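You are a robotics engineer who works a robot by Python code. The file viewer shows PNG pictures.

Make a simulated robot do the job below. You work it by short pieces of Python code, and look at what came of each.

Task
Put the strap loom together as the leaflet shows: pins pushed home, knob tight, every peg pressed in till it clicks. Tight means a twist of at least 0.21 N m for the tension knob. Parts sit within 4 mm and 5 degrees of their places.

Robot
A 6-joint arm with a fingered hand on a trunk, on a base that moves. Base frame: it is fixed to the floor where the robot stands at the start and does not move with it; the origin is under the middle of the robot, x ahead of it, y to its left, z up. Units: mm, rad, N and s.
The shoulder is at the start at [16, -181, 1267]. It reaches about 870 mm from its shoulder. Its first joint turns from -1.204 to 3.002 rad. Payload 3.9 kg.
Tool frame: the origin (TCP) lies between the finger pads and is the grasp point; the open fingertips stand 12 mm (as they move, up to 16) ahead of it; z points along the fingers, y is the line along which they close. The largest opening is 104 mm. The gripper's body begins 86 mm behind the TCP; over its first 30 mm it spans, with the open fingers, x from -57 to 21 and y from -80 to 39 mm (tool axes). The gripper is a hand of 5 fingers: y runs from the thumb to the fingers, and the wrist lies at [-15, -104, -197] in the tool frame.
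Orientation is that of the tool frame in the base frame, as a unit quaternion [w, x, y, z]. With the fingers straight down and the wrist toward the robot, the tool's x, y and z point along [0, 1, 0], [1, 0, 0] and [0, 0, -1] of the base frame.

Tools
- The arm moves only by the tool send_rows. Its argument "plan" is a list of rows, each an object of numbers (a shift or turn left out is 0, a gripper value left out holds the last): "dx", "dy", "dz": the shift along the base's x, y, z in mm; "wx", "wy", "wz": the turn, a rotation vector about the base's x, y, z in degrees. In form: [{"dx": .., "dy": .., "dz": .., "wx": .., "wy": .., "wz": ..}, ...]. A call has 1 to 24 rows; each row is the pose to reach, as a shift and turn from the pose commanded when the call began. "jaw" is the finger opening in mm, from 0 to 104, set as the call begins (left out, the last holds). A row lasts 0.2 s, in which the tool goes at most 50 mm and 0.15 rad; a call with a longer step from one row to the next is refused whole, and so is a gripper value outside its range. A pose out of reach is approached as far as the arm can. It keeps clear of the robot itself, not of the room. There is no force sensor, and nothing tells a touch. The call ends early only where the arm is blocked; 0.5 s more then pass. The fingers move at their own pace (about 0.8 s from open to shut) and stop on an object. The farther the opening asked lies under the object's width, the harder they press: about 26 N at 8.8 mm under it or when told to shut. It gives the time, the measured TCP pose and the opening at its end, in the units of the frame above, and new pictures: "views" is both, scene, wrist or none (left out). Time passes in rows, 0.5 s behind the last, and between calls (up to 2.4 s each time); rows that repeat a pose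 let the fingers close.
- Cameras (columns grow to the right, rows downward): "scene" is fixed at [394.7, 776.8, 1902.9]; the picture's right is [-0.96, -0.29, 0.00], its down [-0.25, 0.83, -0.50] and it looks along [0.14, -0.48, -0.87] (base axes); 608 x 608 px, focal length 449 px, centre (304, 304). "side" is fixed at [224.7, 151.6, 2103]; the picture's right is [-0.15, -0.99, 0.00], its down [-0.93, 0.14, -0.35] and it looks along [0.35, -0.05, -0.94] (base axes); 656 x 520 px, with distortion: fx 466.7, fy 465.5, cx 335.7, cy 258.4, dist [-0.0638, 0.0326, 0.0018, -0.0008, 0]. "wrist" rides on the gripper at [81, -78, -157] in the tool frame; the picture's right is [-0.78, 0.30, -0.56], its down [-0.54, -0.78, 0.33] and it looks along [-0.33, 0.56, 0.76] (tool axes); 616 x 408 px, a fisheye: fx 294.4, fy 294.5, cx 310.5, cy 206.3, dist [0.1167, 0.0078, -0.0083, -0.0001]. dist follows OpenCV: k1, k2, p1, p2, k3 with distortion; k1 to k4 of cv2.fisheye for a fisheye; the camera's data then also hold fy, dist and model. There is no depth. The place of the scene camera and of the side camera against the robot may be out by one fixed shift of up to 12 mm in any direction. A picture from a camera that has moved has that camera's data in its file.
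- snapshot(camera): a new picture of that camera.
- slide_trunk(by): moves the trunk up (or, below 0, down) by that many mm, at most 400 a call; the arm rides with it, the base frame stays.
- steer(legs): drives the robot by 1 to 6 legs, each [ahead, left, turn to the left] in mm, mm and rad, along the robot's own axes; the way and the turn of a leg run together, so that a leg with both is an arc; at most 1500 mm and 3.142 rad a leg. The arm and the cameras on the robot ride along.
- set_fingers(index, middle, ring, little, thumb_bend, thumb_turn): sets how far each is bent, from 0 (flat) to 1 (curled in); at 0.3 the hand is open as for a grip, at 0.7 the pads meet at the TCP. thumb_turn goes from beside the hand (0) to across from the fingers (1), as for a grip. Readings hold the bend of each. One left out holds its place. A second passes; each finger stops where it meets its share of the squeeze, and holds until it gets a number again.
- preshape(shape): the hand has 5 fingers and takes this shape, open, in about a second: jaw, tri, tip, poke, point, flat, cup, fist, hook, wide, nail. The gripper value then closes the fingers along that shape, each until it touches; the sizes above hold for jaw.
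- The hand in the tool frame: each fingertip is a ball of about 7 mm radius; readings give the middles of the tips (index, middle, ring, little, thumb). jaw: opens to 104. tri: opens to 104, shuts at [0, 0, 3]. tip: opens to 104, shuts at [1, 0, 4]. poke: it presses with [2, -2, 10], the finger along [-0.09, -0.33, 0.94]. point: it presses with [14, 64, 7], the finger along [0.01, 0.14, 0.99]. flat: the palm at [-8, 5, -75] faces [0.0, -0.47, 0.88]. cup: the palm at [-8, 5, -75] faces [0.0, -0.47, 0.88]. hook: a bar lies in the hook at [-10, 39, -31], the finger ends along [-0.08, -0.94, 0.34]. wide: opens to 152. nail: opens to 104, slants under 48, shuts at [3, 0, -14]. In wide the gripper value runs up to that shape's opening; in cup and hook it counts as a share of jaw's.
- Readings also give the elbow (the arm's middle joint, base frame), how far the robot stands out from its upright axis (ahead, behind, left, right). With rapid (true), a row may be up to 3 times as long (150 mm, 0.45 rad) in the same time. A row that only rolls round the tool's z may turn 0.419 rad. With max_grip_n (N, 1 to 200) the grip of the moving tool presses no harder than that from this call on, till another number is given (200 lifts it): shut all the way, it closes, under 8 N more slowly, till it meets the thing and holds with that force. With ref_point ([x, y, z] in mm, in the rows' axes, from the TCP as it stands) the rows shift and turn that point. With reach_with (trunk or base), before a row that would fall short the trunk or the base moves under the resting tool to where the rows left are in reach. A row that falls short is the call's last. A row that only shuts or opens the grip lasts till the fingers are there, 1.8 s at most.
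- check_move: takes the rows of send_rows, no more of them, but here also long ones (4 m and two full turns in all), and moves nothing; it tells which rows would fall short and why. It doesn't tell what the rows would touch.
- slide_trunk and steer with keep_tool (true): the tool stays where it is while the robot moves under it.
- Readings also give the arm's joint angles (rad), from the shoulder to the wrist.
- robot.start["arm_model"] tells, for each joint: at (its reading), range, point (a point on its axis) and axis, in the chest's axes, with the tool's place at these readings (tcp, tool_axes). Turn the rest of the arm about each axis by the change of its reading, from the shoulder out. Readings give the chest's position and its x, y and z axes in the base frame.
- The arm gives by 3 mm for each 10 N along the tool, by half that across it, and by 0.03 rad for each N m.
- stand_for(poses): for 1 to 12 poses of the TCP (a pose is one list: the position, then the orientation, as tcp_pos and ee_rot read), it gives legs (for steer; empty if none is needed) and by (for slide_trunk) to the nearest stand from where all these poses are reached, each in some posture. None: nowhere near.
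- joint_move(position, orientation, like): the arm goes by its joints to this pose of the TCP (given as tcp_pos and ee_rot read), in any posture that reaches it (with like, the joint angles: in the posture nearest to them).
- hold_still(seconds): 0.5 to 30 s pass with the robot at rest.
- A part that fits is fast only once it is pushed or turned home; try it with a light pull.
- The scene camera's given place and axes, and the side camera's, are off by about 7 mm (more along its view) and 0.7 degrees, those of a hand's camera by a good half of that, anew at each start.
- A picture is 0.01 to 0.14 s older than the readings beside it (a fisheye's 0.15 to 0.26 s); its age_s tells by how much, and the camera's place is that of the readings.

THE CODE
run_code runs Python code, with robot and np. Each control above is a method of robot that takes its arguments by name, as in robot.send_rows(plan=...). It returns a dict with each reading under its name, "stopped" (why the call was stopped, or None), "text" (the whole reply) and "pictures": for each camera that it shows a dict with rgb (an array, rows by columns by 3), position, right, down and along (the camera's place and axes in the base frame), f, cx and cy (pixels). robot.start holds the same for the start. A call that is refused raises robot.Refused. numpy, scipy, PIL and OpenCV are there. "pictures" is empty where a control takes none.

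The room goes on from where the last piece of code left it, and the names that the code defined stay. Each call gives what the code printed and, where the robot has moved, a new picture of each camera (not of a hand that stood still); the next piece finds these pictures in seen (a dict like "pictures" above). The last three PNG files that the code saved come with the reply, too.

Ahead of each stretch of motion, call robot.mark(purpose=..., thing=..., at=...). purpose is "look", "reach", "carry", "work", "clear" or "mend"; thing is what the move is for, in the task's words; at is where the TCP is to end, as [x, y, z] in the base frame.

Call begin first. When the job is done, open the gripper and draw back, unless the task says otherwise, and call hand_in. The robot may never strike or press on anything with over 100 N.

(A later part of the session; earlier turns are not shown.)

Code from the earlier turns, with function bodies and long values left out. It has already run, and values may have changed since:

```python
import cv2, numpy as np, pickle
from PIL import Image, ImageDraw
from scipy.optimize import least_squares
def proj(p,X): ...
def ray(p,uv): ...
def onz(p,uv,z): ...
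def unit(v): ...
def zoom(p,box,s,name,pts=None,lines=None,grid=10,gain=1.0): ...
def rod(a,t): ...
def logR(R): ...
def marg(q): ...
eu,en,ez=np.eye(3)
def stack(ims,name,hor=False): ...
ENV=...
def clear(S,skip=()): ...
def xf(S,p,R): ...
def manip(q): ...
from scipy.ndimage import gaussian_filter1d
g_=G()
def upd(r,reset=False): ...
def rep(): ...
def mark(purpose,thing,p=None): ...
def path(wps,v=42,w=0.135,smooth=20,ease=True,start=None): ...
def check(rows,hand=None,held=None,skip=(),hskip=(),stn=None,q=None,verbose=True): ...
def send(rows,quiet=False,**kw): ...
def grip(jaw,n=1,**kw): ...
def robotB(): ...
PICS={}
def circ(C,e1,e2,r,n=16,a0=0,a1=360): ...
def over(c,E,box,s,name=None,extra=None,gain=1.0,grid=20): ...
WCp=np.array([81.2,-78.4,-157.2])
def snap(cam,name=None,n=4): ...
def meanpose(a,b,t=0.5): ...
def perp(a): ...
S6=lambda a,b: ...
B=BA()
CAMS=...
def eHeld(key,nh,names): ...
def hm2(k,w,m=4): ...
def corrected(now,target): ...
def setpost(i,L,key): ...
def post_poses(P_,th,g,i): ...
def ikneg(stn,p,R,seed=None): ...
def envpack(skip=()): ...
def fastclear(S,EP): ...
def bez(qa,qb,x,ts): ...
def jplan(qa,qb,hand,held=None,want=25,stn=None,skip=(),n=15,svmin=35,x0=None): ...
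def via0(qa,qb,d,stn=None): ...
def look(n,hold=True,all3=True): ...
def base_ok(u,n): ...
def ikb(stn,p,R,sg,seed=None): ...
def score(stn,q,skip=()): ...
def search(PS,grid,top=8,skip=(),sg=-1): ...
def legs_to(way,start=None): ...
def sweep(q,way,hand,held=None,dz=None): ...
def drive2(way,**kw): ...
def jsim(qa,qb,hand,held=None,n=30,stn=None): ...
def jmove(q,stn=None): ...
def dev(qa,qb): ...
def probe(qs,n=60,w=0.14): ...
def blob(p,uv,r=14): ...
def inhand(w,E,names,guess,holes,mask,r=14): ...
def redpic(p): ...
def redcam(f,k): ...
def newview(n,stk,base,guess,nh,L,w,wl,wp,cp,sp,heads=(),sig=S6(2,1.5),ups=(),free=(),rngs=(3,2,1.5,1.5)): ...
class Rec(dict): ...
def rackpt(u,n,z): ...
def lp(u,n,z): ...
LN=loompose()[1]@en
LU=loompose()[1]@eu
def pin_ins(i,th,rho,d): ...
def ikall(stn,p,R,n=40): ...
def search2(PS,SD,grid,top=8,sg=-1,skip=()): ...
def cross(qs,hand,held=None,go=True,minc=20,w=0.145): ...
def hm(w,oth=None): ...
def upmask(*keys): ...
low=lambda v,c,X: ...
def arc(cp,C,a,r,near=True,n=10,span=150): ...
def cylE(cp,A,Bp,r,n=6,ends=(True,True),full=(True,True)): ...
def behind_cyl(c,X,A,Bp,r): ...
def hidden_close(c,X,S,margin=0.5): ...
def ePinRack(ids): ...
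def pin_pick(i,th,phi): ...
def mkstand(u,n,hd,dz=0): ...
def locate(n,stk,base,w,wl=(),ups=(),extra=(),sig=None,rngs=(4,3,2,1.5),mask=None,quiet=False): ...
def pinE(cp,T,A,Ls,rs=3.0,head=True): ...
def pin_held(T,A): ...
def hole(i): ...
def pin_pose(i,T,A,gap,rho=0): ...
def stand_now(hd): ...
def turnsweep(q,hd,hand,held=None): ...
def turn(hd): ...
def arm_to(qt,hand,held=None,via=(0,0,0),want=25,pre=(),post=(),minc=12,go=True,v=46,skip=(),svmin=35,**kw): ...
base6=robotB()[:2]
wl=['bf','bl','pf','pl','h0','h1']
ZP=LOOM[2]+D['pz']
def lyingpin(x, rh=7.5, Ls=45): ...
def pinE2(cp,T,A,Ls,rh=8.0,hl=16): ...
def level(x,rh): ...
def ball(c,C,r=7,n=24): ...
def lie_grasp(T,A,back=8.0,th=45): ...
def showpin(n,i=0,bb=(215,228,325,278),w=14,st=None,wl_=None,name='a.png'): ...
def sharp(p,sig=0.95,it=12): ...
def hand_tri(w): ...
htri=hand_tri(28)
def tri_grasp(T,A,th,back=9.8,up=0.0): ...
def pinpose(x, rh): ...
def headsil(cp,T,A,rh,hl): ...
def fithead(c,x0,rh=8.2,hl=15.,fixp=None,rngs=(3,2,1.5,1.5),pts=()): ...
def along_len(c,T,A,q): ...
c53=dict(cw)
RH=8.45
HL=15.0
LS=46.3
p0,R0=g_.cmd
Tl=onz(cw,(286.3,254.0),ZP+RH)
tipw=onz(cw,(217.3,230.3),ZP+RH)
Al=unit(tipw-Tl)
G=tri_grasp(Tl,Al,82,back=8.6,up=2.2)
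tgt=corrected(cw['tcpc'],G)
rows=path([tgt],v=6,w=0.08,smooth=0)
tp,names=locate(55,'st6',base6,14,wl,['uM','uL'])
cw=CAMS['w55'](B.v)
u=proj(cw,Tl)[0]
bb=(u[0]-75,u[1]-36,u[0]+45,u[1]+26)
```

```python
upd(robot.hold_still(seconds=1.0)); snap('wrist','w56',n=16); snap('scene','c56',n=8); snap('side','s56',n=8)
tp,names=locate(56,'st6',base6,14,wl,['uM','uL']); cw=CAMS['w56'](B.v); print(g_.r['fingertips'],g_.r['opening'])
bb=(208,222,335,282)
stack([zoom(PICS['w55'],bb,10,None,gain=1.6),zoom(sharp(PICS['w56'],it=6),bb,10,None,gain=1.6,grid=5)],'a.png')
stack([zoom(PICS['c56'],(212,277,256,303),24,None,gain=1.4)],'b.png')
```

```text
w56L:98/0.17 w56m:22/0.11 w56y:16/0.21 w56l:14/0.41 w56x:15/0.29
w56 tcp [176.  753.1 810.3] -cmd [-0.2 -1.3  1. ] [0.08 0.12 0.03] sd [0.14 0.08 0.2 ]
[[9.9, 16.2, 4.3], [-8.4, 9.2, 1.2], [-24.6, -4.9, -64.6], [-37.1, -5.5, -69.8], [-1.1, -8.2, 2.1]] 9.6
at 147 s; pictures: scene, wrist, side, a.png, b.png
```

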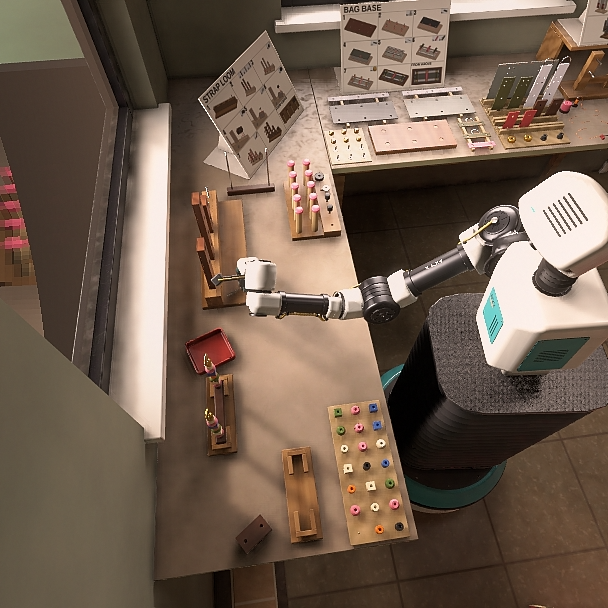

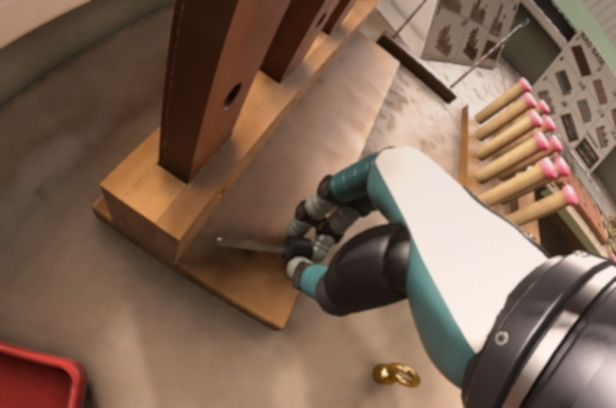

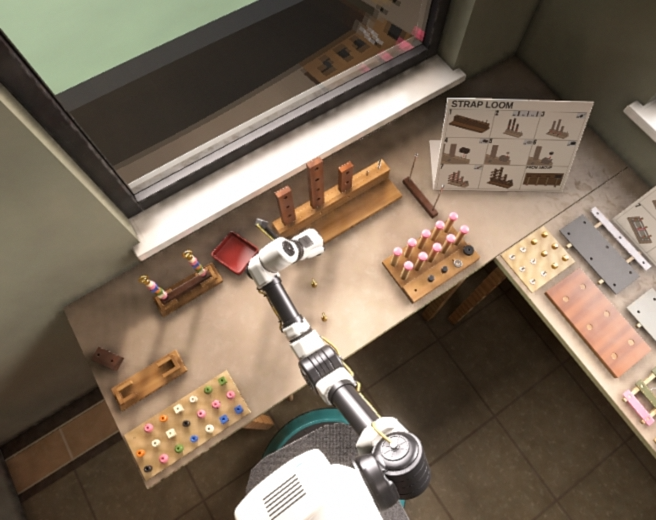

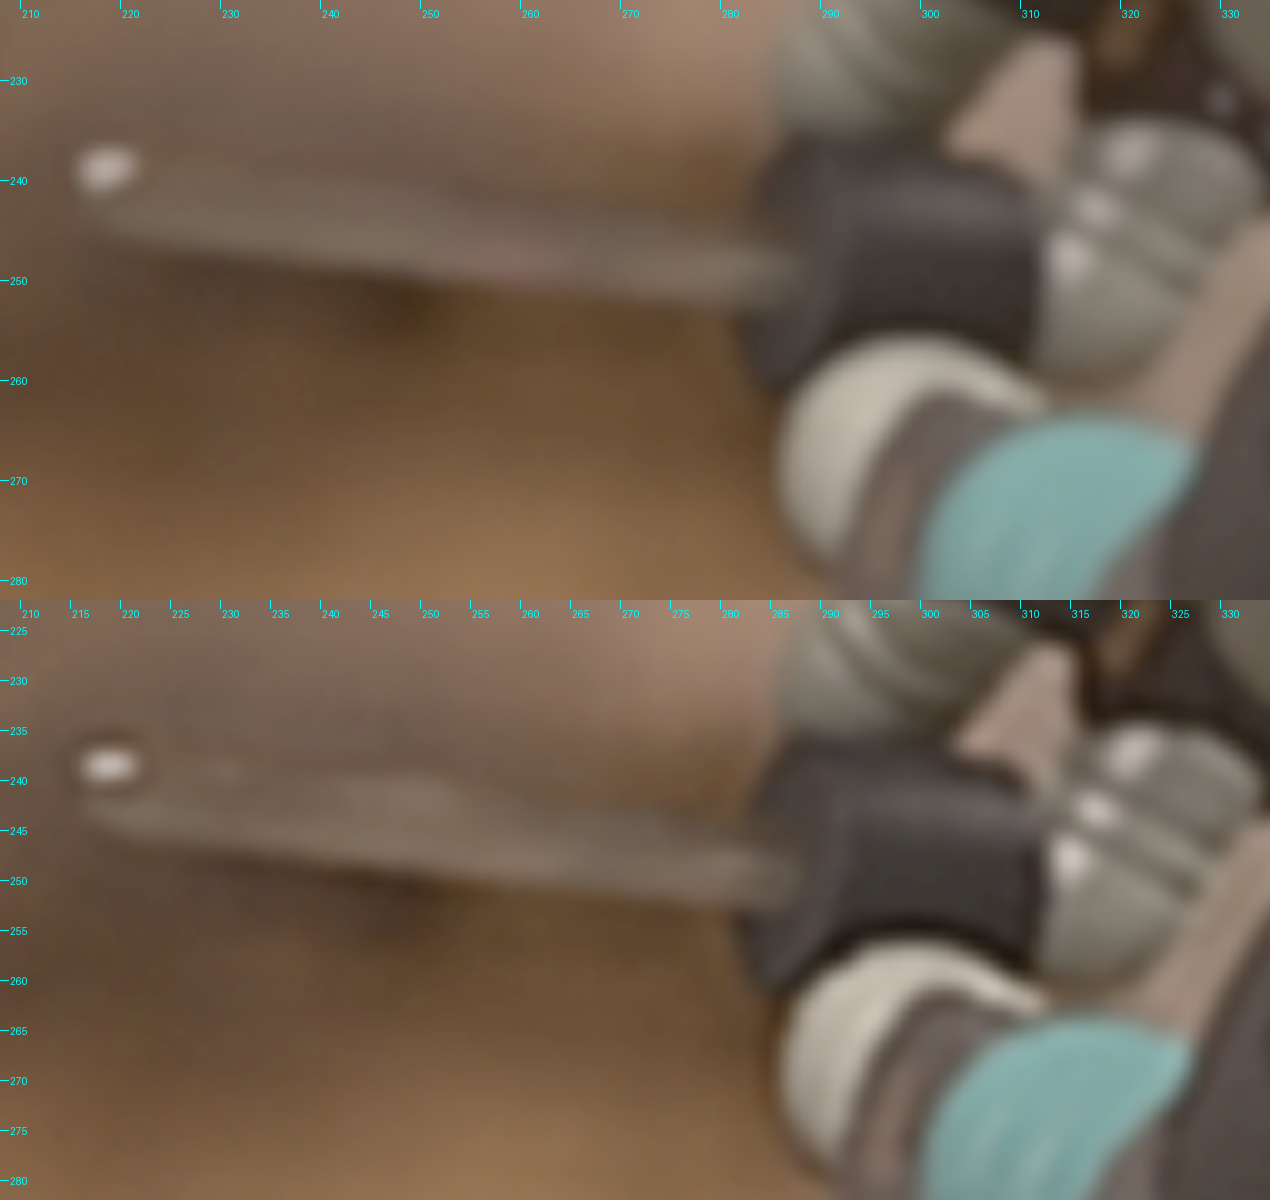

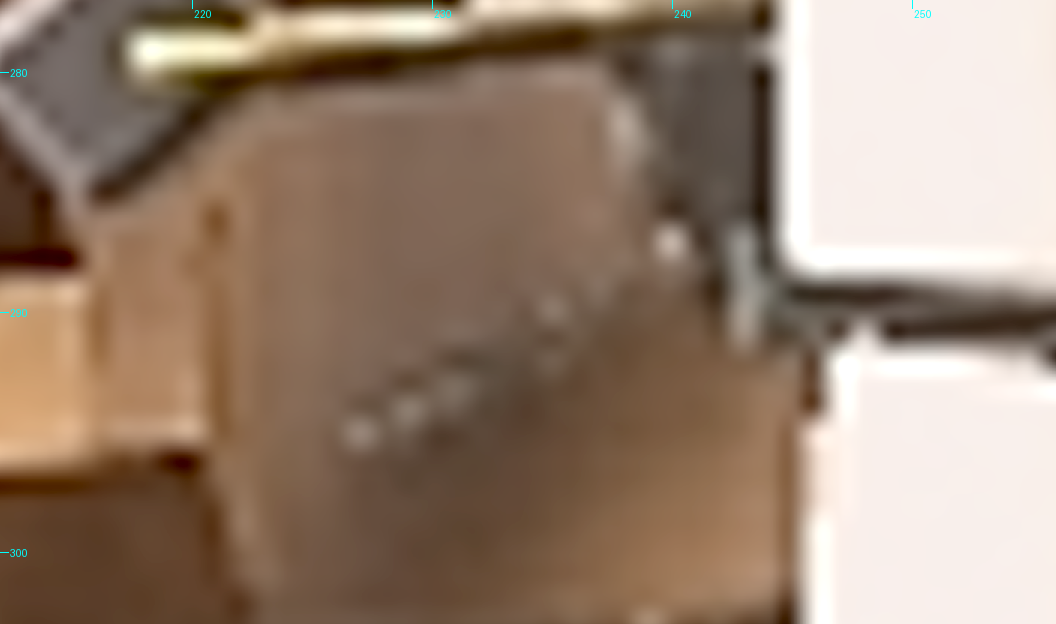

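```python
c54=CAMS['w54'](B.v); c56=CAMS['w56'](B.v)
cases=[('53',c53,(277.6,257.7),(215.3,230.8)),('54',c54,(286.3,254.0),(217.3,230.3)),('56',c56,(286.8,248.9),(215.5,240.8))]
ims=[]
for nm,c,a,b in cases:
    T=onz(c,a,ZP+RH); tp_=onz(c,b,ZP+RH); A=unit(tp_-T); print(nm,T,A,np.linalg.norm(tp_-T).round(2),'view',np.degrees(np.arcsin(unit(c['position']-T)@A)).round(1))
    a=np.array(a); d=unit(np.array(b)-a); e=np.array([d[1],-d[0]]); S=14
    xs,ys=np.meshgrid(np.arange(-14*S,30*S)/S,np.arange(-17*S,17*S)/S); P=a+(-d)*xs[...,None]+e*ys[...,None]
    src=sharp(c,it=6); im=cv2.remap(src,P[...,0].astype(np.float32),P[...,1].astype(np.float32),cv2.INTER_CUBIC)
    im=np.clip((im.astype(float)-25)*2.6,0,255).astype(np.uint8); im0=Image.fromarray(im); im=im0.copy(); dr=ImageDraw.Draw(im)
    for pitch,col in ((0,(0,255,0)),(6.5,(255,0,0))):
        if pitch and nm!='56': continue
        v=unit(onz(c,b,ZP+RH-np.radians(pitch)*LS)-T); e1,e2=perp(v)
        for C in (T,T-v*HL):
            for q in proj(c,circ(C,e1,e2,RH,28)[0]):
                x=((q-a)@(-d)+14)*S; y=((q-a)@e+17)*S; dr.ellipse([x-1.5,y-1.5,x+1.5,y+1.5],fill=col)
    o=Image.new('RGB',(im.width*2,im.height)); o.paste(im0,(0,0)); o.paste(im,(im.width,0)); ims.append(o)
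stack(ims,'a.png')
```

```text
53 [176.61 762.39 805.41] [0.01 1.   0.  ] 47.39 view 7.7
54 [174.44 762.19 805.41] [-0.11  0.99  0.  ] 47.18 view 10.7
56 [176.26 764.4  805.41] [-0.47  0.88  0.  ] 46.63 view 21.6
at 147 s; pictures: a.png
```

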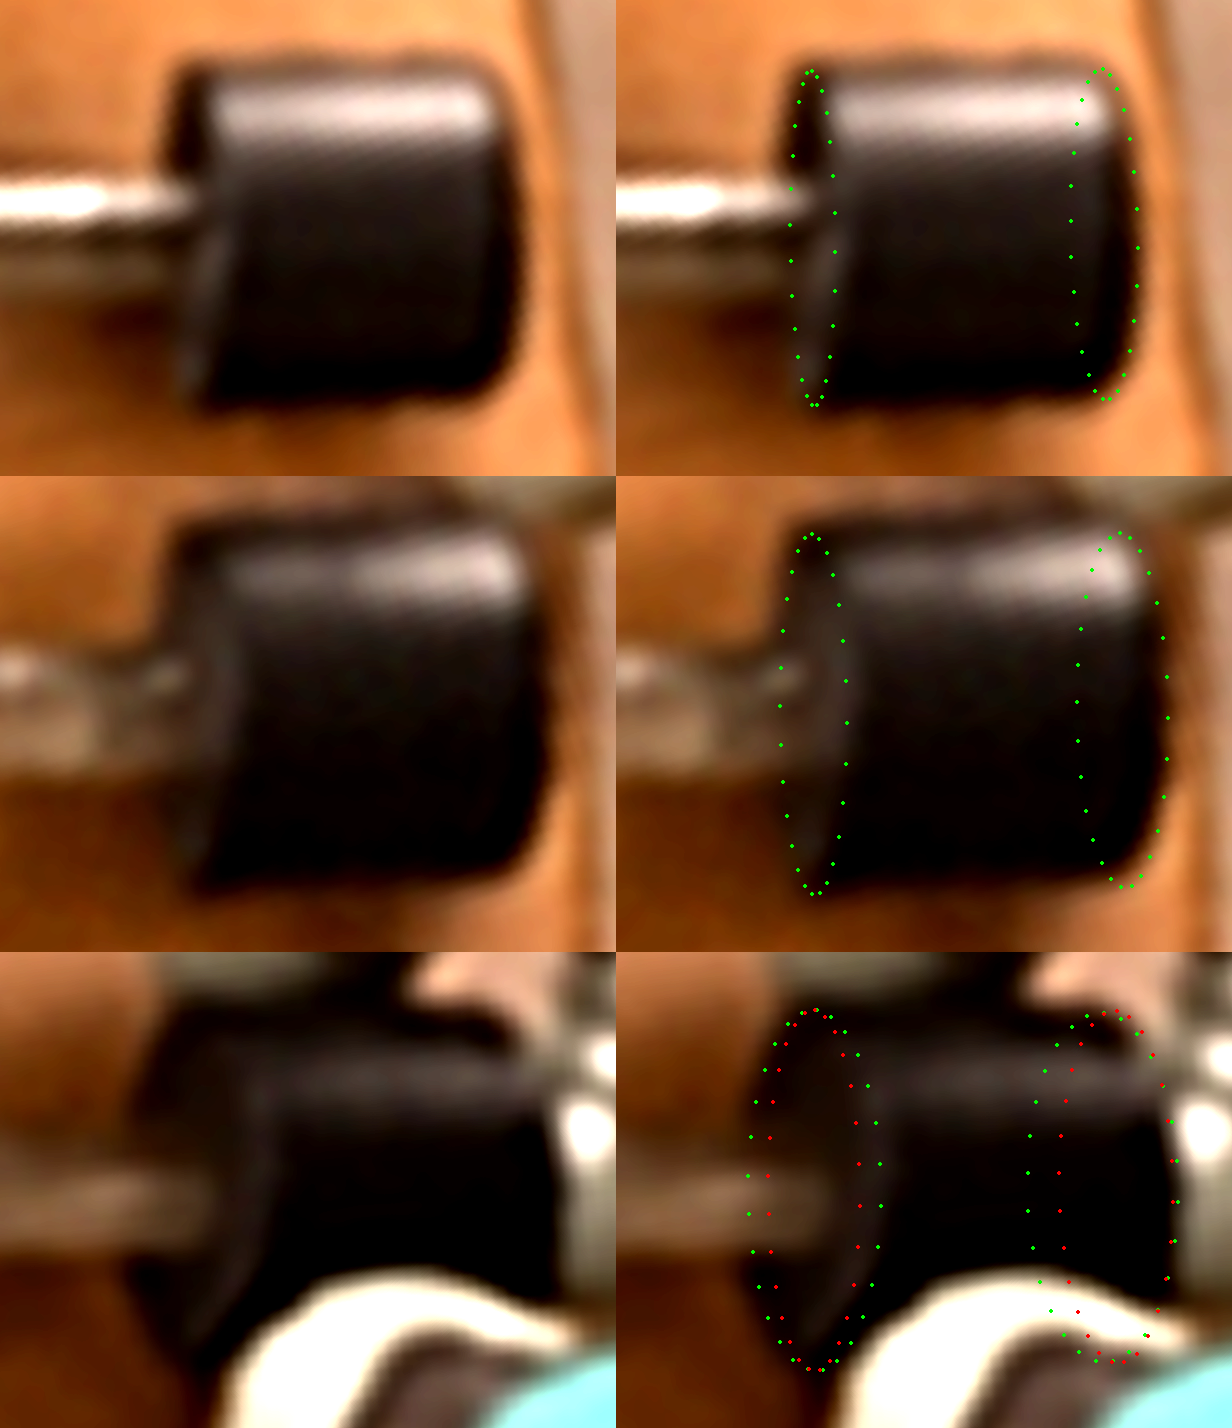

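```python
Tl=onz(c56,(286.8,248.7),ZP+RH); tipw=onz(c56,(215.5,241.0),ZP+RH); Al=unit(tipw-Tl); now=c56['tcpc']
pinT=now[1].T@(Tl-now[0]); pinA=now[1].T@Al; pinD=now[1].T@-ez; print(pinT,pinA,pinD); LS=46.3
def pin_pose2(i,gap,rho):
    d=rod(LN,np.radians(rho))@-ez; W_=np.array([LN,d,np.cross(LN,d)]).T; dd=unit(pinD-pinA*(pinD@pinA)); R=W_@np.array([pinA,dd,np.cross(pinA,dd)])
    return hole(i)-LN*(gap+LS)-R@pinT,R
hand=hand_tri(12); held=pin_held(pinT,pinA)
for rho in (0,-10,-16,-22):
    q=g_.q
    for gap in (8,0,-20,-32,-40):
        P=pin_pose2(0,gap,rho); q,e=g_.stn.ik(*P,q); cam=P[0]+P[1]@WCp-hole(0)
        print(rho,gap,round(e,2),q,marg(q).round(2),round(manip(q)),clear(g_.stn.arm(q)),clear(xf(hand,*P),('pin1',)),cam.round())
print({k:v for k,v in ENV.items() if k.startswith('up')})
```

```text
[10.45  1.58  6.35] [ 0.92 -0.38  0.13] [-0.14  0.    0.99]
0 8 0.03 [ 1.2  -0.16  0.58 -0.73 -1.78  1.93] 0.23 -48 (73.9, 'upM', 32) (14.7, 'upM', 18) [-56.  20. 172.]
0 0 0.01 [ 1.25 -0.16  0.48 -0.71 -1.74  1.97] 0.25 -38 (68.7, 'upM', 32) (15.0, 'upM', 18) [-56.  28. 172.]
0 -20 41.45 [ 1.45 -0.15  0.08 -0.67 -1.57  2.1 ] 0.05 -2 (60.1, 'upM', 32) (18.5, 'plate', 93) [-56.  48. 172.]
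0 -32 26.45 [ 1.47 -0.15  0.04 -0.66 -1.57  2.12] 0.0 2 (57.7, 'upM', 32) (10.1, 'beam', 30) [-56.  60. 172.]
0 -40 35.2 [ 1.48 -0.15  0.04 -0.65 -1.57  2.12] 0.0 2 (56.9, 'upM', 32) (2.3, 'beam', 31) [-56.  68. 172.]
-10 8 0.0 [ 1.18 -0.2   0.5  -0.91 -1.74  2.01] 0.2 -42 (68.9, 'bead1', 28) (17.9, 'plate', 91) [-85.  19. 160.]
-10 0 0.02 [ 1.24 -0.19  0.39 -0.89 -1.7   2.06] 0.21 -32 (65.6, 'bead1', 28) (17.9, 'plate', 91) [-85.  27. 160.]
-10 -20 93.94 [ 1.46 -0.19  0.03 -0.84 -1.55  2.23] 0.0 0 (61.3, 'bead1', 28) (17.9, 'plate', 91) [-85.  47. 160.]
-10 -32 86.26 [ 1.44 -0.19  0.03 -0.85 -1.54  2.21] 0.0 0 (64.3, 'bead1', 28) (9.6, 'beam', 29) [-85.  59. 160.]
-10 -40 19.59 [ 1.59 -0.19  0.03 -0.83 -1.4   2.34] 0.0 0 (66.4, 'bead1', 28) (1.7, 'beam', 29) [-85.  67. 160.]
-16 8 0.0 [ 1.18 -0.22  0.43 -1.01 -1.72  2.08] 0.19 -37 (63.8, 'bead1', 28) (16.1, 'plate', 91) [-101.   19.  150.]
-16 0 0.0 [ 1.26 -0.21  0.29 -0.99 -1.68  2.14] 0.19 -24 (60.9, 'bead1', 28) (16.1, 'plate', 91) [-101.   27.  150.]
-16 -20 46.1 [ 1.44 -0.21  0.03 -0.94 -1.55  2.3 ] 0.0 -1 (56.4, 'bead1', 28) (16.1, 'plate', 91) [-101.   47.  150.]
-16 -32 64.07 [ 1.47 -0.21  0.03 -0.94 -1.51  2.31] 0.0 -1 (55.2, 'bead1', 28) (7.6, 'beam', 25) [-101.   59.  150.]
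-16 -40 74.37 [ 1.48 -0.2   0.03 -0.94 -1.49  2.32] 0.0 -1 (54.9, 'bead1', 28) (1.4, 'beam', 25) [-101.   67.  150.]
-22 8 0.05 [ 1.2  -0.23  0.33 -1.11 -1.7   2.16] 0.17 -29 (62.1, 'bead1', 28) (14.3, 'plate', 91) [-116.   19.  139.]
-22 0 0.04 [ 1.31 -0.23  0.11 -1.07 -1.65  2.26] 0.08 -9 (61.3, 'bead1', 28) (14.3, 'plate', 91) [-116.   27.  139.]
-22 -20 71.12 [ 1.44 -0.22  0.03 -1.04 -1.55  2.37] 0.0 -2 (51.4, 'bead1', 28) (14.3, 'plate', 91) [-116.   47.  139.]
-22 -32 91.9 [ 1.47 -0.22  0.03 -1.04 -1.52  2.39] 0.0 -2 (49.6, 'bead1', 28) (6.0, 'beam', 25) [-116.   59.  139.]
-22 -40 106.65 [ 1.49 -0.22  0.03 -1.04 -1.49  2.4 ] 0.0 -2 (48.7, 'bead1', 28) (-0.8, 'beam', 25) [-116.   67.  139.]
{'upM': (array([174.5 , 840.6 , 909.69]), array([ 20. ,   9. , 111.5]), np.float64(0.008972584921774666)), 'upL': (array([274.5 , 841.49, 937.69]), array([ 20. ,   9. , 139.5]), np.float64(0.008972584921774666)), 'upS': (array([375.19, 842.39, 881.45]), array([20. ,  9. , 84.5]), np.float64(0.009801216237648241))}
at 147 s; pictures: none, as the robot has not moved
```

```python
u0,n0,h0=robotB(); print(u0,n0,h0)
for hd,dz in ((0,-140),(6,-140),(12,-140),(18,-140),(-6,-240),(-6,-300),(6,-220)):
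    stn=mkstand(u0,n0,hd,dz) if dz!=-140 else stand_now(hd); q=g_.q; out=[]
    for gap in (10,0,-20,-40):
        P=pin_pose2(0,gap,-10); q,e=stn.ik(*P,q); out.append((round(e,1),marg(q).round(2),round(manip(q)),clear(stn.arm(q))[:2]))
    print(hd,dz,out[0],out[-1],q)
print(g_.r['stands out'])
```

```text
-142.31123801675582 121.06164352980787 -5.9951214938159
0 -140 (np.float64(0.0), np.float64(0.19), -62, (66.7, 'bead1')) (np.float64(169.8), np.float64(0.0), 1, (45.9, 'bead1')) [ 1.52 -0.09  0.03 -0.8  -1.56  2.24]
6 -140 (np.float64(0.0), np.float64(0.13), -75, (65.0, 'bead1')) (np.float64(0.0), np.float64(0.31), -28, (43.6, 'bead1')) [ 1.27  0.03  0.36 -0.79 -1.7   2.08]
12 -140 (np.float64(0.0), np.float64(0.06), -85, (64.2, 'bead1')) (np.float64(0.0), np.float64(0.21), -51, (41.4, 'bead1')) [ 1.13  0.14  0.62 -0.74 -1.8   1.99]
18 -140 (np.float64(5.4), np.float64(0.0), -91, (53.1, 'ring2')) (np.float64(0.0), np.float64(0.13), -64, (40.6, 'bead1')) [ 1.02  0.27  0.8  -0.66 -1.87  1.95]
-6 -240 (np.float64(0.0), np.float64(0.06), -70, (44.5, 'table')) (np.float64(0.0), np.float64(0.19), -17, (42.1, 'bead1')) [ 1.57 -0.21  0.23 -0.85 -1.77  2.02]
-6 -300 (np.float64(8.4), np.float64(0.0), -76, (3.3, 'table')) (np.float64(0.0), np.float64(0.1), -37, (39.2, 'bead1')) [ 1.6  -0.21  0.45 -0.9  -1.91  1.85]
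6 -220 (np.float64(7.4), np.float64(0.0), -91, (20.0, 'table')) (np.float64(0.0), np.float64(0.1), -60, (39.2, 'bead1')) [ 1.28  0.02  0.72 -0.84 -1.91  1.84]
[690.0, 324.0, 284.0, 308.0]
at 147 s; pictures: none, as the robot has not moved
```

```python
RHO=-13; p0,R0=g_.cmd; now=c56['tcpc']; tgt=pin_pose2(0,9,RHO); mark('mend','pin',tgt[0])
mid=meanpose(now,tgt,0.35); mid=(np.array([mid[0][0],mid[0][1]-3,tgt[0][2]]),mid[1])
rows=path([(p0+ez*8,R0),corrected(now,mid)],v=9,w=0.09,smooth=4); check(rows,hand,held,skip=('pin1',)); send(rows)
off=(g_.p-mid[0]); c_old=g_.cmd
r=robot.steer(legs=[[0,0,round(float(np.radians(10-robotB()[2])),4)]],keep_tool=True); upd(r,True); rep(); print(np.round(robotB(),1),g_.p-off-mid[0])
base7=robotB()[:2]; B.par('st7',B.v['st6'],[3,3,2,.3]); look(57)
tp,names=locate(57,'st7',base7,14,wl+['bb','pfb'],['uM','uL'],sig=S6(2.5,.3)); cw=CAMS['w57'](B.v); print(g_.r['fingertips'],g_.r['opening'])
B.draw(names,(60,0,440,350),3.2,'b.png',gain=1.3)
bb=(208,222,335,282); stack([zoom(PICS['w56'],bb,10,None,gain=1.6),over(cw,{'p':pinE2(cw['position'],tp[0]+tp[1]@pinT,tp[1]@pinA,LS,RH,HL)},bb,10,None,gain=1.6,grid=10)],'a.png')
```

```text
rows=4 ikerr=0.0 marg=0.23 sv=-86..-78 dq=0.08 arm=(76.6, 'ring2', 0) hand=(4.7, 'plate', 93, 0) held=(2.3, 'plate', 0) qend=[ 1.01 -0.17  0.91 -0.85 -1.65  1.58]
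t=148.2 tcp=[175.9 751.4 826.8] err=[ 1.7 -0.   1. ] [ 0.09 -0.13  0.22]deg open=10.9 q=[ 1.   -0.18  0.94 -0.86 -1.66  1.56] stop=None
t=150.9 tcp=[176.5 750.4 825.6] err=[0. 0. 0.] [0. 0. 0.]deg open=10.0 q=[ 0.82  0.16  1.27 -0.64 -1.85  1.54] stop=None
[-141.5  117.7   10.1] [ 0.53 -1.01 -1.2 ]
w57L:125/0.22 w57m:25/0.16 w57y:26/0.25 w57l:17/0.48 w57x:12/0.47
w57 tcp [175.  749.6 827. ] -cmd [-1.4 -0.8  1.4] [-0.13 -0.09 -0.09] sd [0.15 0.06 0.18]
[[9.2, 14.0, 4.6], [-8.5, 10.4, 2.1], [-25.2, -4.1, -65.6], [-37.1, -5.5, -69.8], [-0.3, -11.1, 3.0]] 11.0
at 151 s; pictures: scene, wrist, side, b.png, a.png
```

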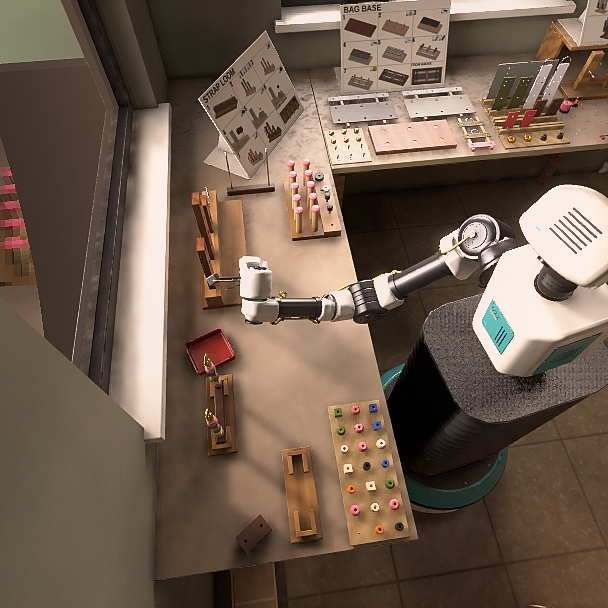

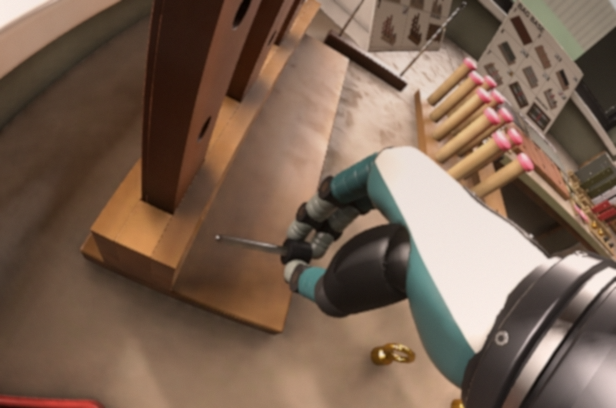

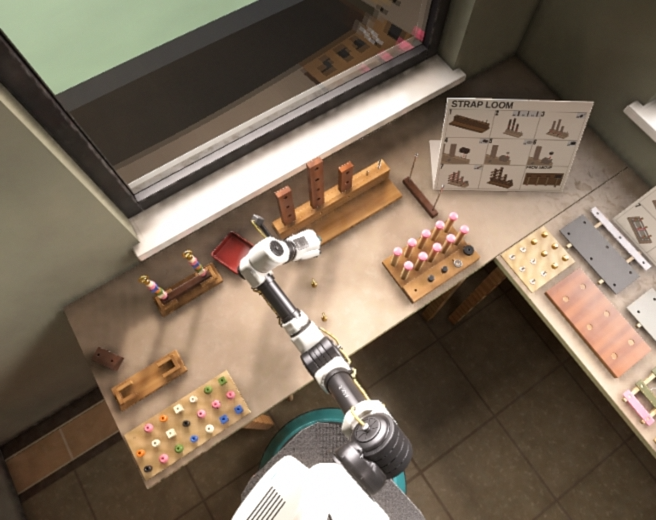

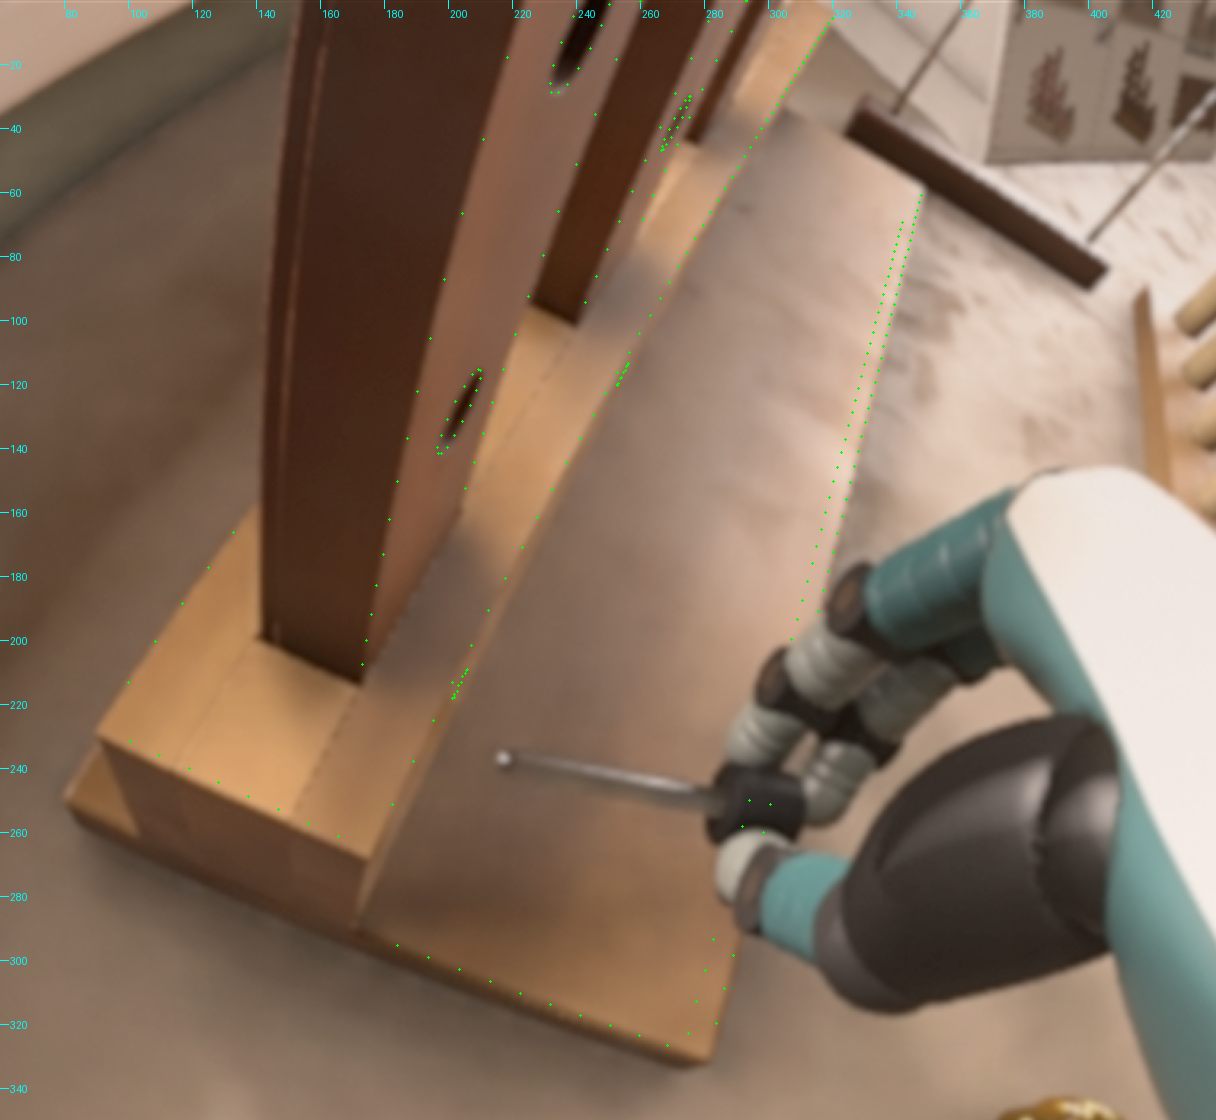

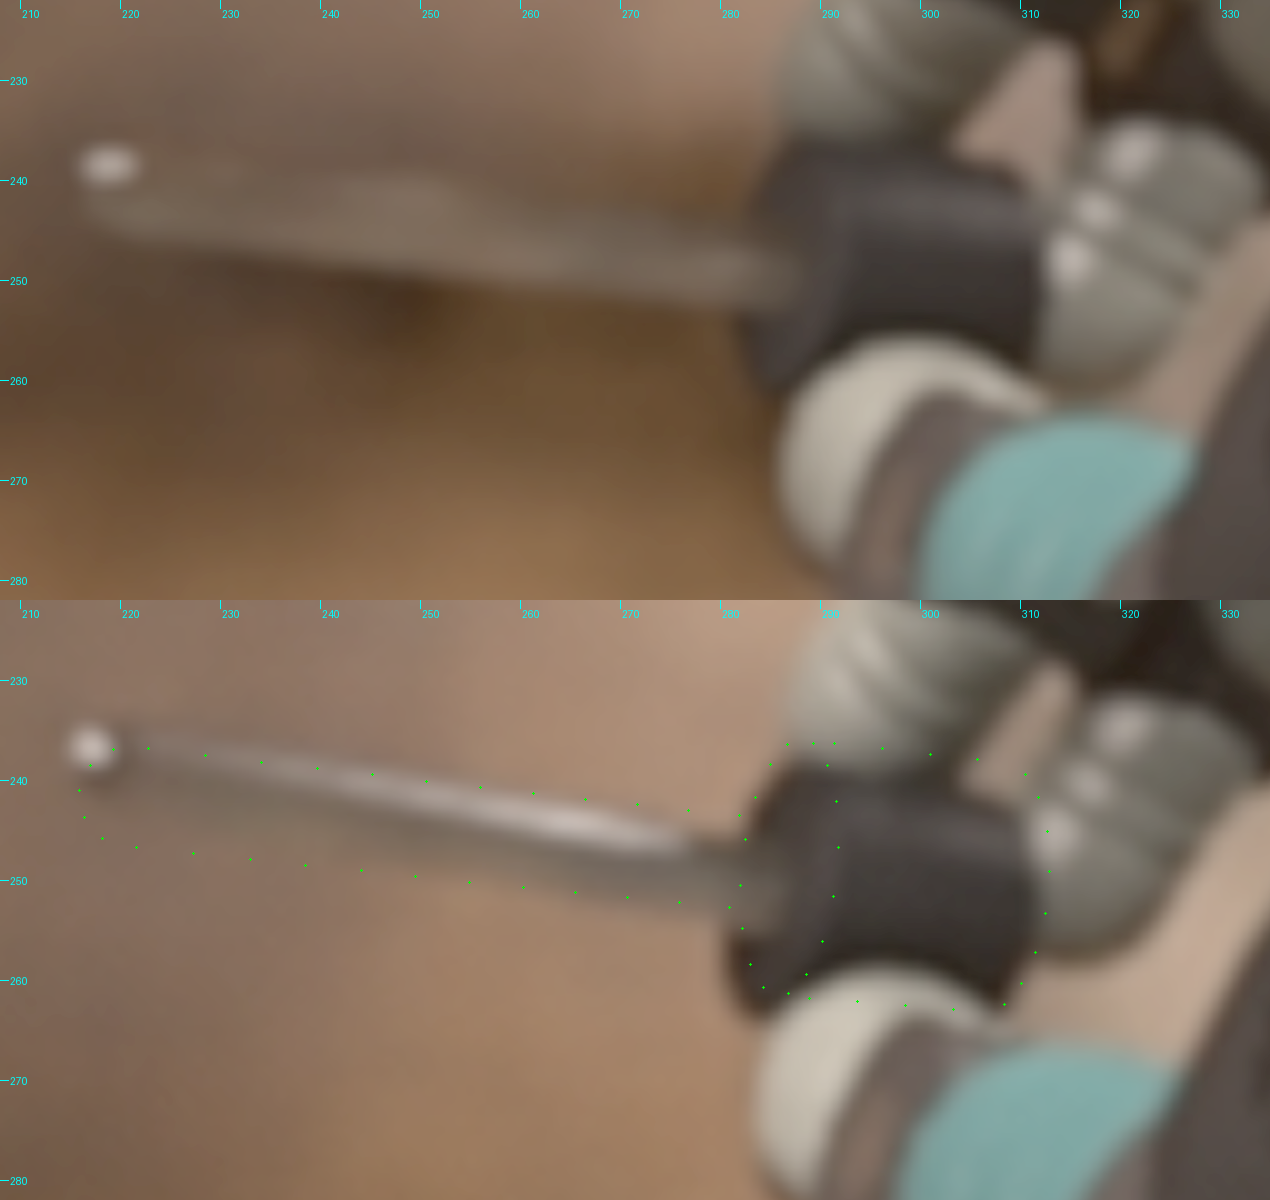

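```python
snap('wrist','w57b',n=24); c57=dict(CAMS['w57'](B.v)); c57['rgb']=PICS['w57b']['rgb']
def strip(c,a,b,S=8,g=1.0,xr=(-14,30),yr=(-17,17)):
    a=np.array(a,float); d=unit(np.array(b)-a); e=np.array([d[1],-d[0]])
    xs,ys=np.meshgrid(np.arange(xr[0]*S,xr[1]*S)/S,np.arange(yr[0]*S,yr[1]*S)/S); P=a+(-d)*xs[...,None]+e*ys[...,None]
    im=cv2.remap((c['rgb'].astype(np.float32)/255)**g,P[...,0].astype(np.float32),P[...,1].astype(np.float32),cv2.INTER_CUBIC); return im,xs[0],ys[:,0]
def facefit(c,a,b):
    im,xs,ys=strip(c,a,b); ch=gaussian_filter1d(im[...,0]-im[...,2]*0.9,4,axis=0); lum=gaussian_filter1d(im[...,2],6,axis=0)
    far=[];near=[]
    for y in np.arange(-11,11.1,1):
        j=np.argmin(np.abs(ys-y))
        if abs(y)>=6.5:
            g=-gaussian_filter1d(ch[j],5,order=1); m=(xs>-7)&(xs<1); far.append((y,xs[m][g[m].argmax()]))
        if -3<=y<=8:
            g=-gaussian_filter1d(lum[j],7,order=2); m=(xs>0.5)&(xs<7); near.append((y,xs[m][g[m].argmax()]))
    return np.array(far),np.array(near)
cases2=cases+[('57',c57,(285.3,250.8),(214.3,236.8))]; ims=[]
for nm,c,a,b in cases2:
    far,near=facefit(c,a,b); aa=12.9 if nm!='53' else 11.9
    f=lambda p:np.r_[far[:,1]-(p[0]+p[2]*far[:,0]-p[1]*np.sqrt(1-(far[:,0]/(aa+.5))**2)),near[:,1]-(p[0]+p[2]*near[:,0]+p[1]*np.sqrt(1-(near[:,0]/(aa+.5))**2))]
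    o=least_squares(f,[0,3,0],loss='soft_l1',f_scale=0.3); print(nm,o.x.round(2),'angle',np.degrees(np.arcsin(o.x[1]/aa)).round(1),np.abs(o.fun).mean().round(2))
    im,xs,ys=strip(c,a,b,12); im=Image.fromarray(np.clip((im*255-25)*2.6,0,255).astype(np.uint8)); dr=ImageDraw.Draw(im)
    for y,x in np.vstack([far,near]): X,Y=(x+14)*12,(y+17)*12; dr.ellipse([X-1.5,Y-1.5,X+1.5,Y+1.5],fill=(0,255,0))
    ims.append(im)
o=Image.new('RGB',(528*2,408*2))
for i,im in enumerate(ims): o.paste(im,(528*(i%2),408*(i//2)))
o.save('a.png')
im,xs,ys=strip(c57,(285.3,250.8),(214.3,236.8),12,xr=(-80,25),yr=(-10,10)); im2,_,_=strip(c54,(286.3,254.0),(217.3,230.3),12,xr=(-80,25),yr=(-10,10))
stack([Image.fromarray(np.clip((i*255-50)*2.0,0,255).astype(np.uint8)) for i in (im,im2)],'b.png')
```

```text
53 [-0.6   1.88 -0.01] angle 9.1 0.35
54 [-0.68  2.29  0.  ] angle 10.2 0.28
56 [-0.36  4.6  -0.02] angle 20.9 0.38
57 [ 0.22  4.6  -0.01] angle 20.9 0.3
at 151 s; pictures: a.png, b.png
```

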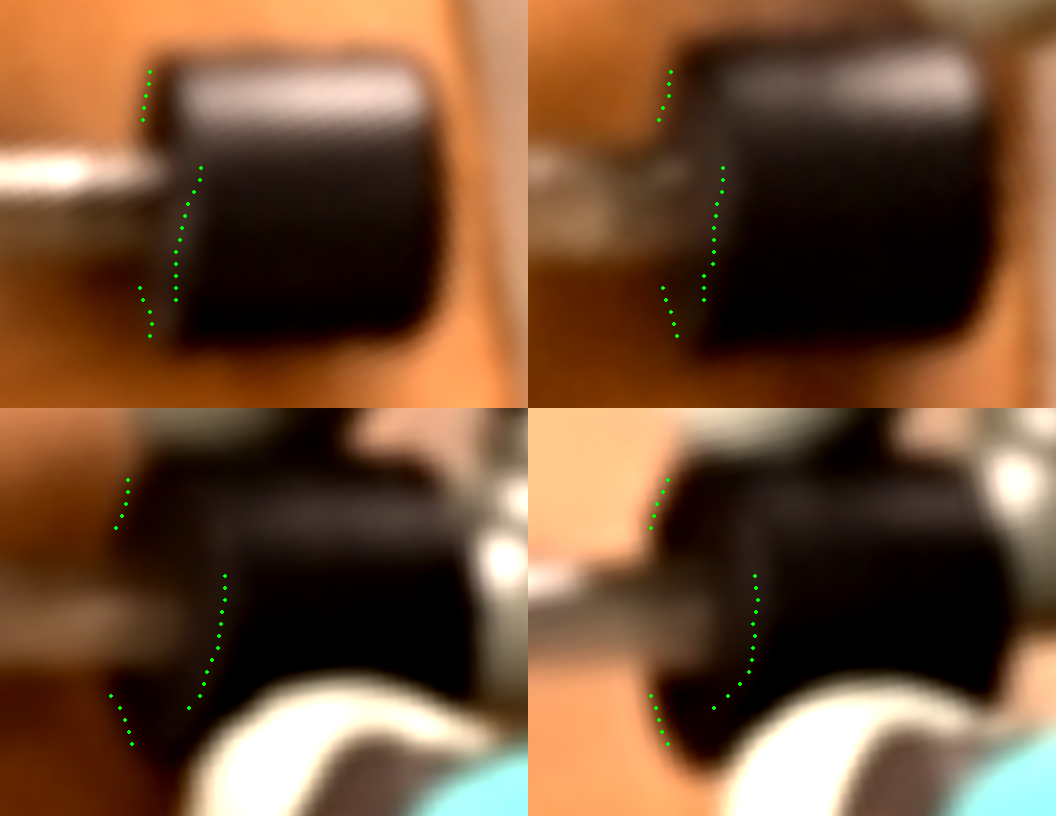

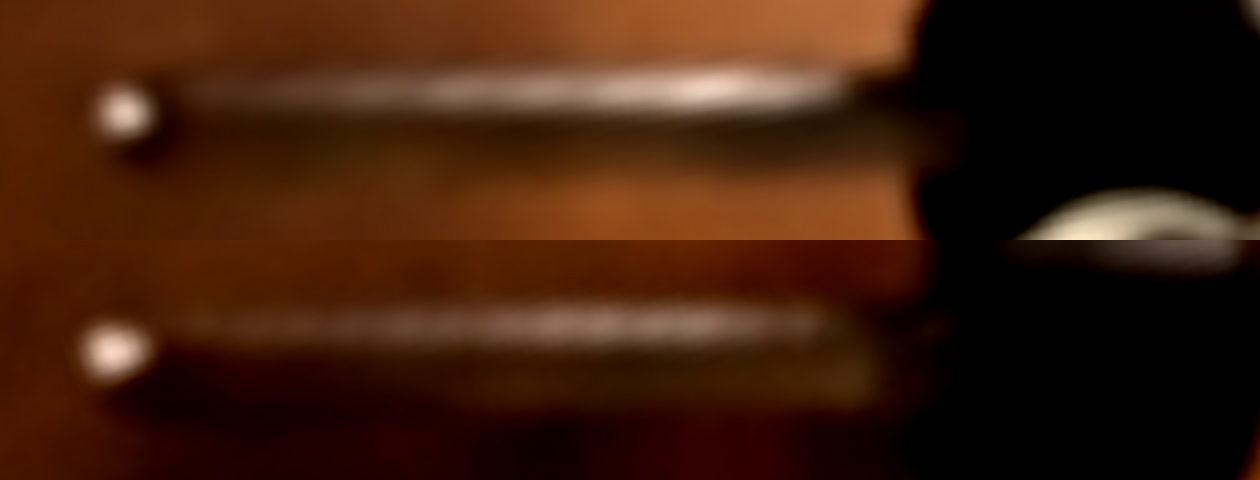

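```python
def pin_meas(c,a,b,dist,ang):
    """pin pose in the tool frame from its line in the picture, the head's distance and the view angle of its face"""
    r0,r1=ray(c,a)[0],ray(c,b)[0]; T=c['position']+r0*dist; e=unit(r1-r0*(r1@r0)); A=e*np.cos(np.radians(ang))-r0*np.sin(np.radians(ang))
    P=c['tcpc']; return P[1].T@(T-P[0]),P[1].T@A
d56=np.linalg.norm(Tl-c56['position']); print(d56,pin_meas(c56,(286.8,248.7),(215.5,241.0),d56,21.6),pinT,pinA)
pinT,pinA=pin_meas(c57,(285.7,250.9),(214.3,236.9),d56-0.2,21.1); print(pinT,pinA)
P=c57['tcpc']; print('tip px',proj(c57,P[0]+P[1]@(pinT+pinA*LS)))
held=pin_held(pinT,pinA); tgt=pin_pose2(0,6,RHO); rows=path([corrected(P,tgt)],v=10,w=0.08,smooth=0); check(rows,hand,held,skip=('pin1',))
q=g_.q
for gap in (0,-20,-30,-38):
    P_=pin_pose2(0,gap,RHO); q,e=g_.stn.ik(*P_,q); print(gap,round(e,2),q,marg(q).round(2),round(manip(q)),clear(g_.stn.arm(q)),clear(xf(hand,*P_),('pin1',)))
mark('mend','pin',tgt[0]); send(rows); look(58); snap('wrist','w58',n=20)
wl2=['bf','bl','bb','pf','pl']
tp,names=locate(58,'st7',base7,14,wl2,['uM'],sig=S6(2.5,.3),extra=[('k',eHeld('uM',3,['bl']),1.0)]); cw=CAMS['w58'](B.v); print(g_.r['fingertips'],g_.r['opening'])
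print('tip',tp[0]+tp[1]@(pinT+pinA*LS)-hole(0),tp[1]@pinA)
B.draw(names,(60,0,440,350),3.2,'b.png',gain=1.3)
bb=(200,222,327,282); stack([zoom(PICS['w57b'],bb,10,None,gain=1.6),over(cw,{'p':pinE2(cw['position'],tp[0]+tp[1]@pinT,tp[1]@pinA,LS,RH,HL),'h':circ(hole(0),LU,ez,3.37,12)},bb,10,None,gain=1.6,grid=10)],'a.png')
```

```text
195.175141581867 (array([10.45,  1.58,  6.35]), array([ 0.92, -0.38,  0.13])) [10.45  1.58  6.35] [ 0.92 -0.38  0.13]
[10.4   0.03  6.84] [ 0.95 -0.31  0.11]
tip px [[215.67 237.18]]
rows=5 ikerr=0.0 marg=0.13 sv=-99..-82 dq=0.07 arm=(49.2, 'table', 0) hand=(16.9, 'plate', 91, 4) held=(4.1, 'beam', 4) qend=[ 0.92  0.1   0.98 -0.84 -1.88  1.8 ]
0 0.0 [ 0.95  0.1   0.94 -0.84 -1.87  1.81] 0.14 -79 (59.8, 'bead1', 28) (18.0, 'plate', 91)
-20 0.01 [ 1.03  0.09  0.79 -0.83 -1.81  1.86] 0.19 -66 (49.5, 'bead1', 28) (18.0, 'plate', 91)
-30 0.0 [ 1.08  0.09  0.7  -0.83 -1.78  1.89] 0.22 -59 (45.1, 'bead1', 28) (13.0, 'beam', 25)
-38 0.0 [ 1.12  0.09  0.62 -0.83 -1.76  1.92] 0.25 -52 (42.0, 'bead1', 28) (5.7, 'beam', 29)
t=153.2 tcp=[174.5 754.2 829.2] err=[ 1.3 -1.6  2.4] [-0.07 -0.03 -0.15]deg open=10.2 q=[ 0.92  0.1   1.   -0.84 -1.89  1.79] stop=None
w58L:87/0.22 w58m:7/0.50 w58y:25/1.02 w58k:16/0.29
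w58 tcp [172.  754.5 829.1] -cmd [-1.1 -1.4  2.3] [-0.55  0.47 -0.2 ] sd [0.17 0.06 0.28]
[[7.8, 13.2, 3.6], [-8.5, 10.4, 2.1], [-25.2, -4.1, -65.6], [-37.1, -5.5, -69.8], [0.5, -11.3, 1.8]] 10.2
tip [ 0.74 -7.01  0.76] [-0.01  1.   -0.01]
at 154 s; pictures: scene, wrist, side, b.png, a.png
```

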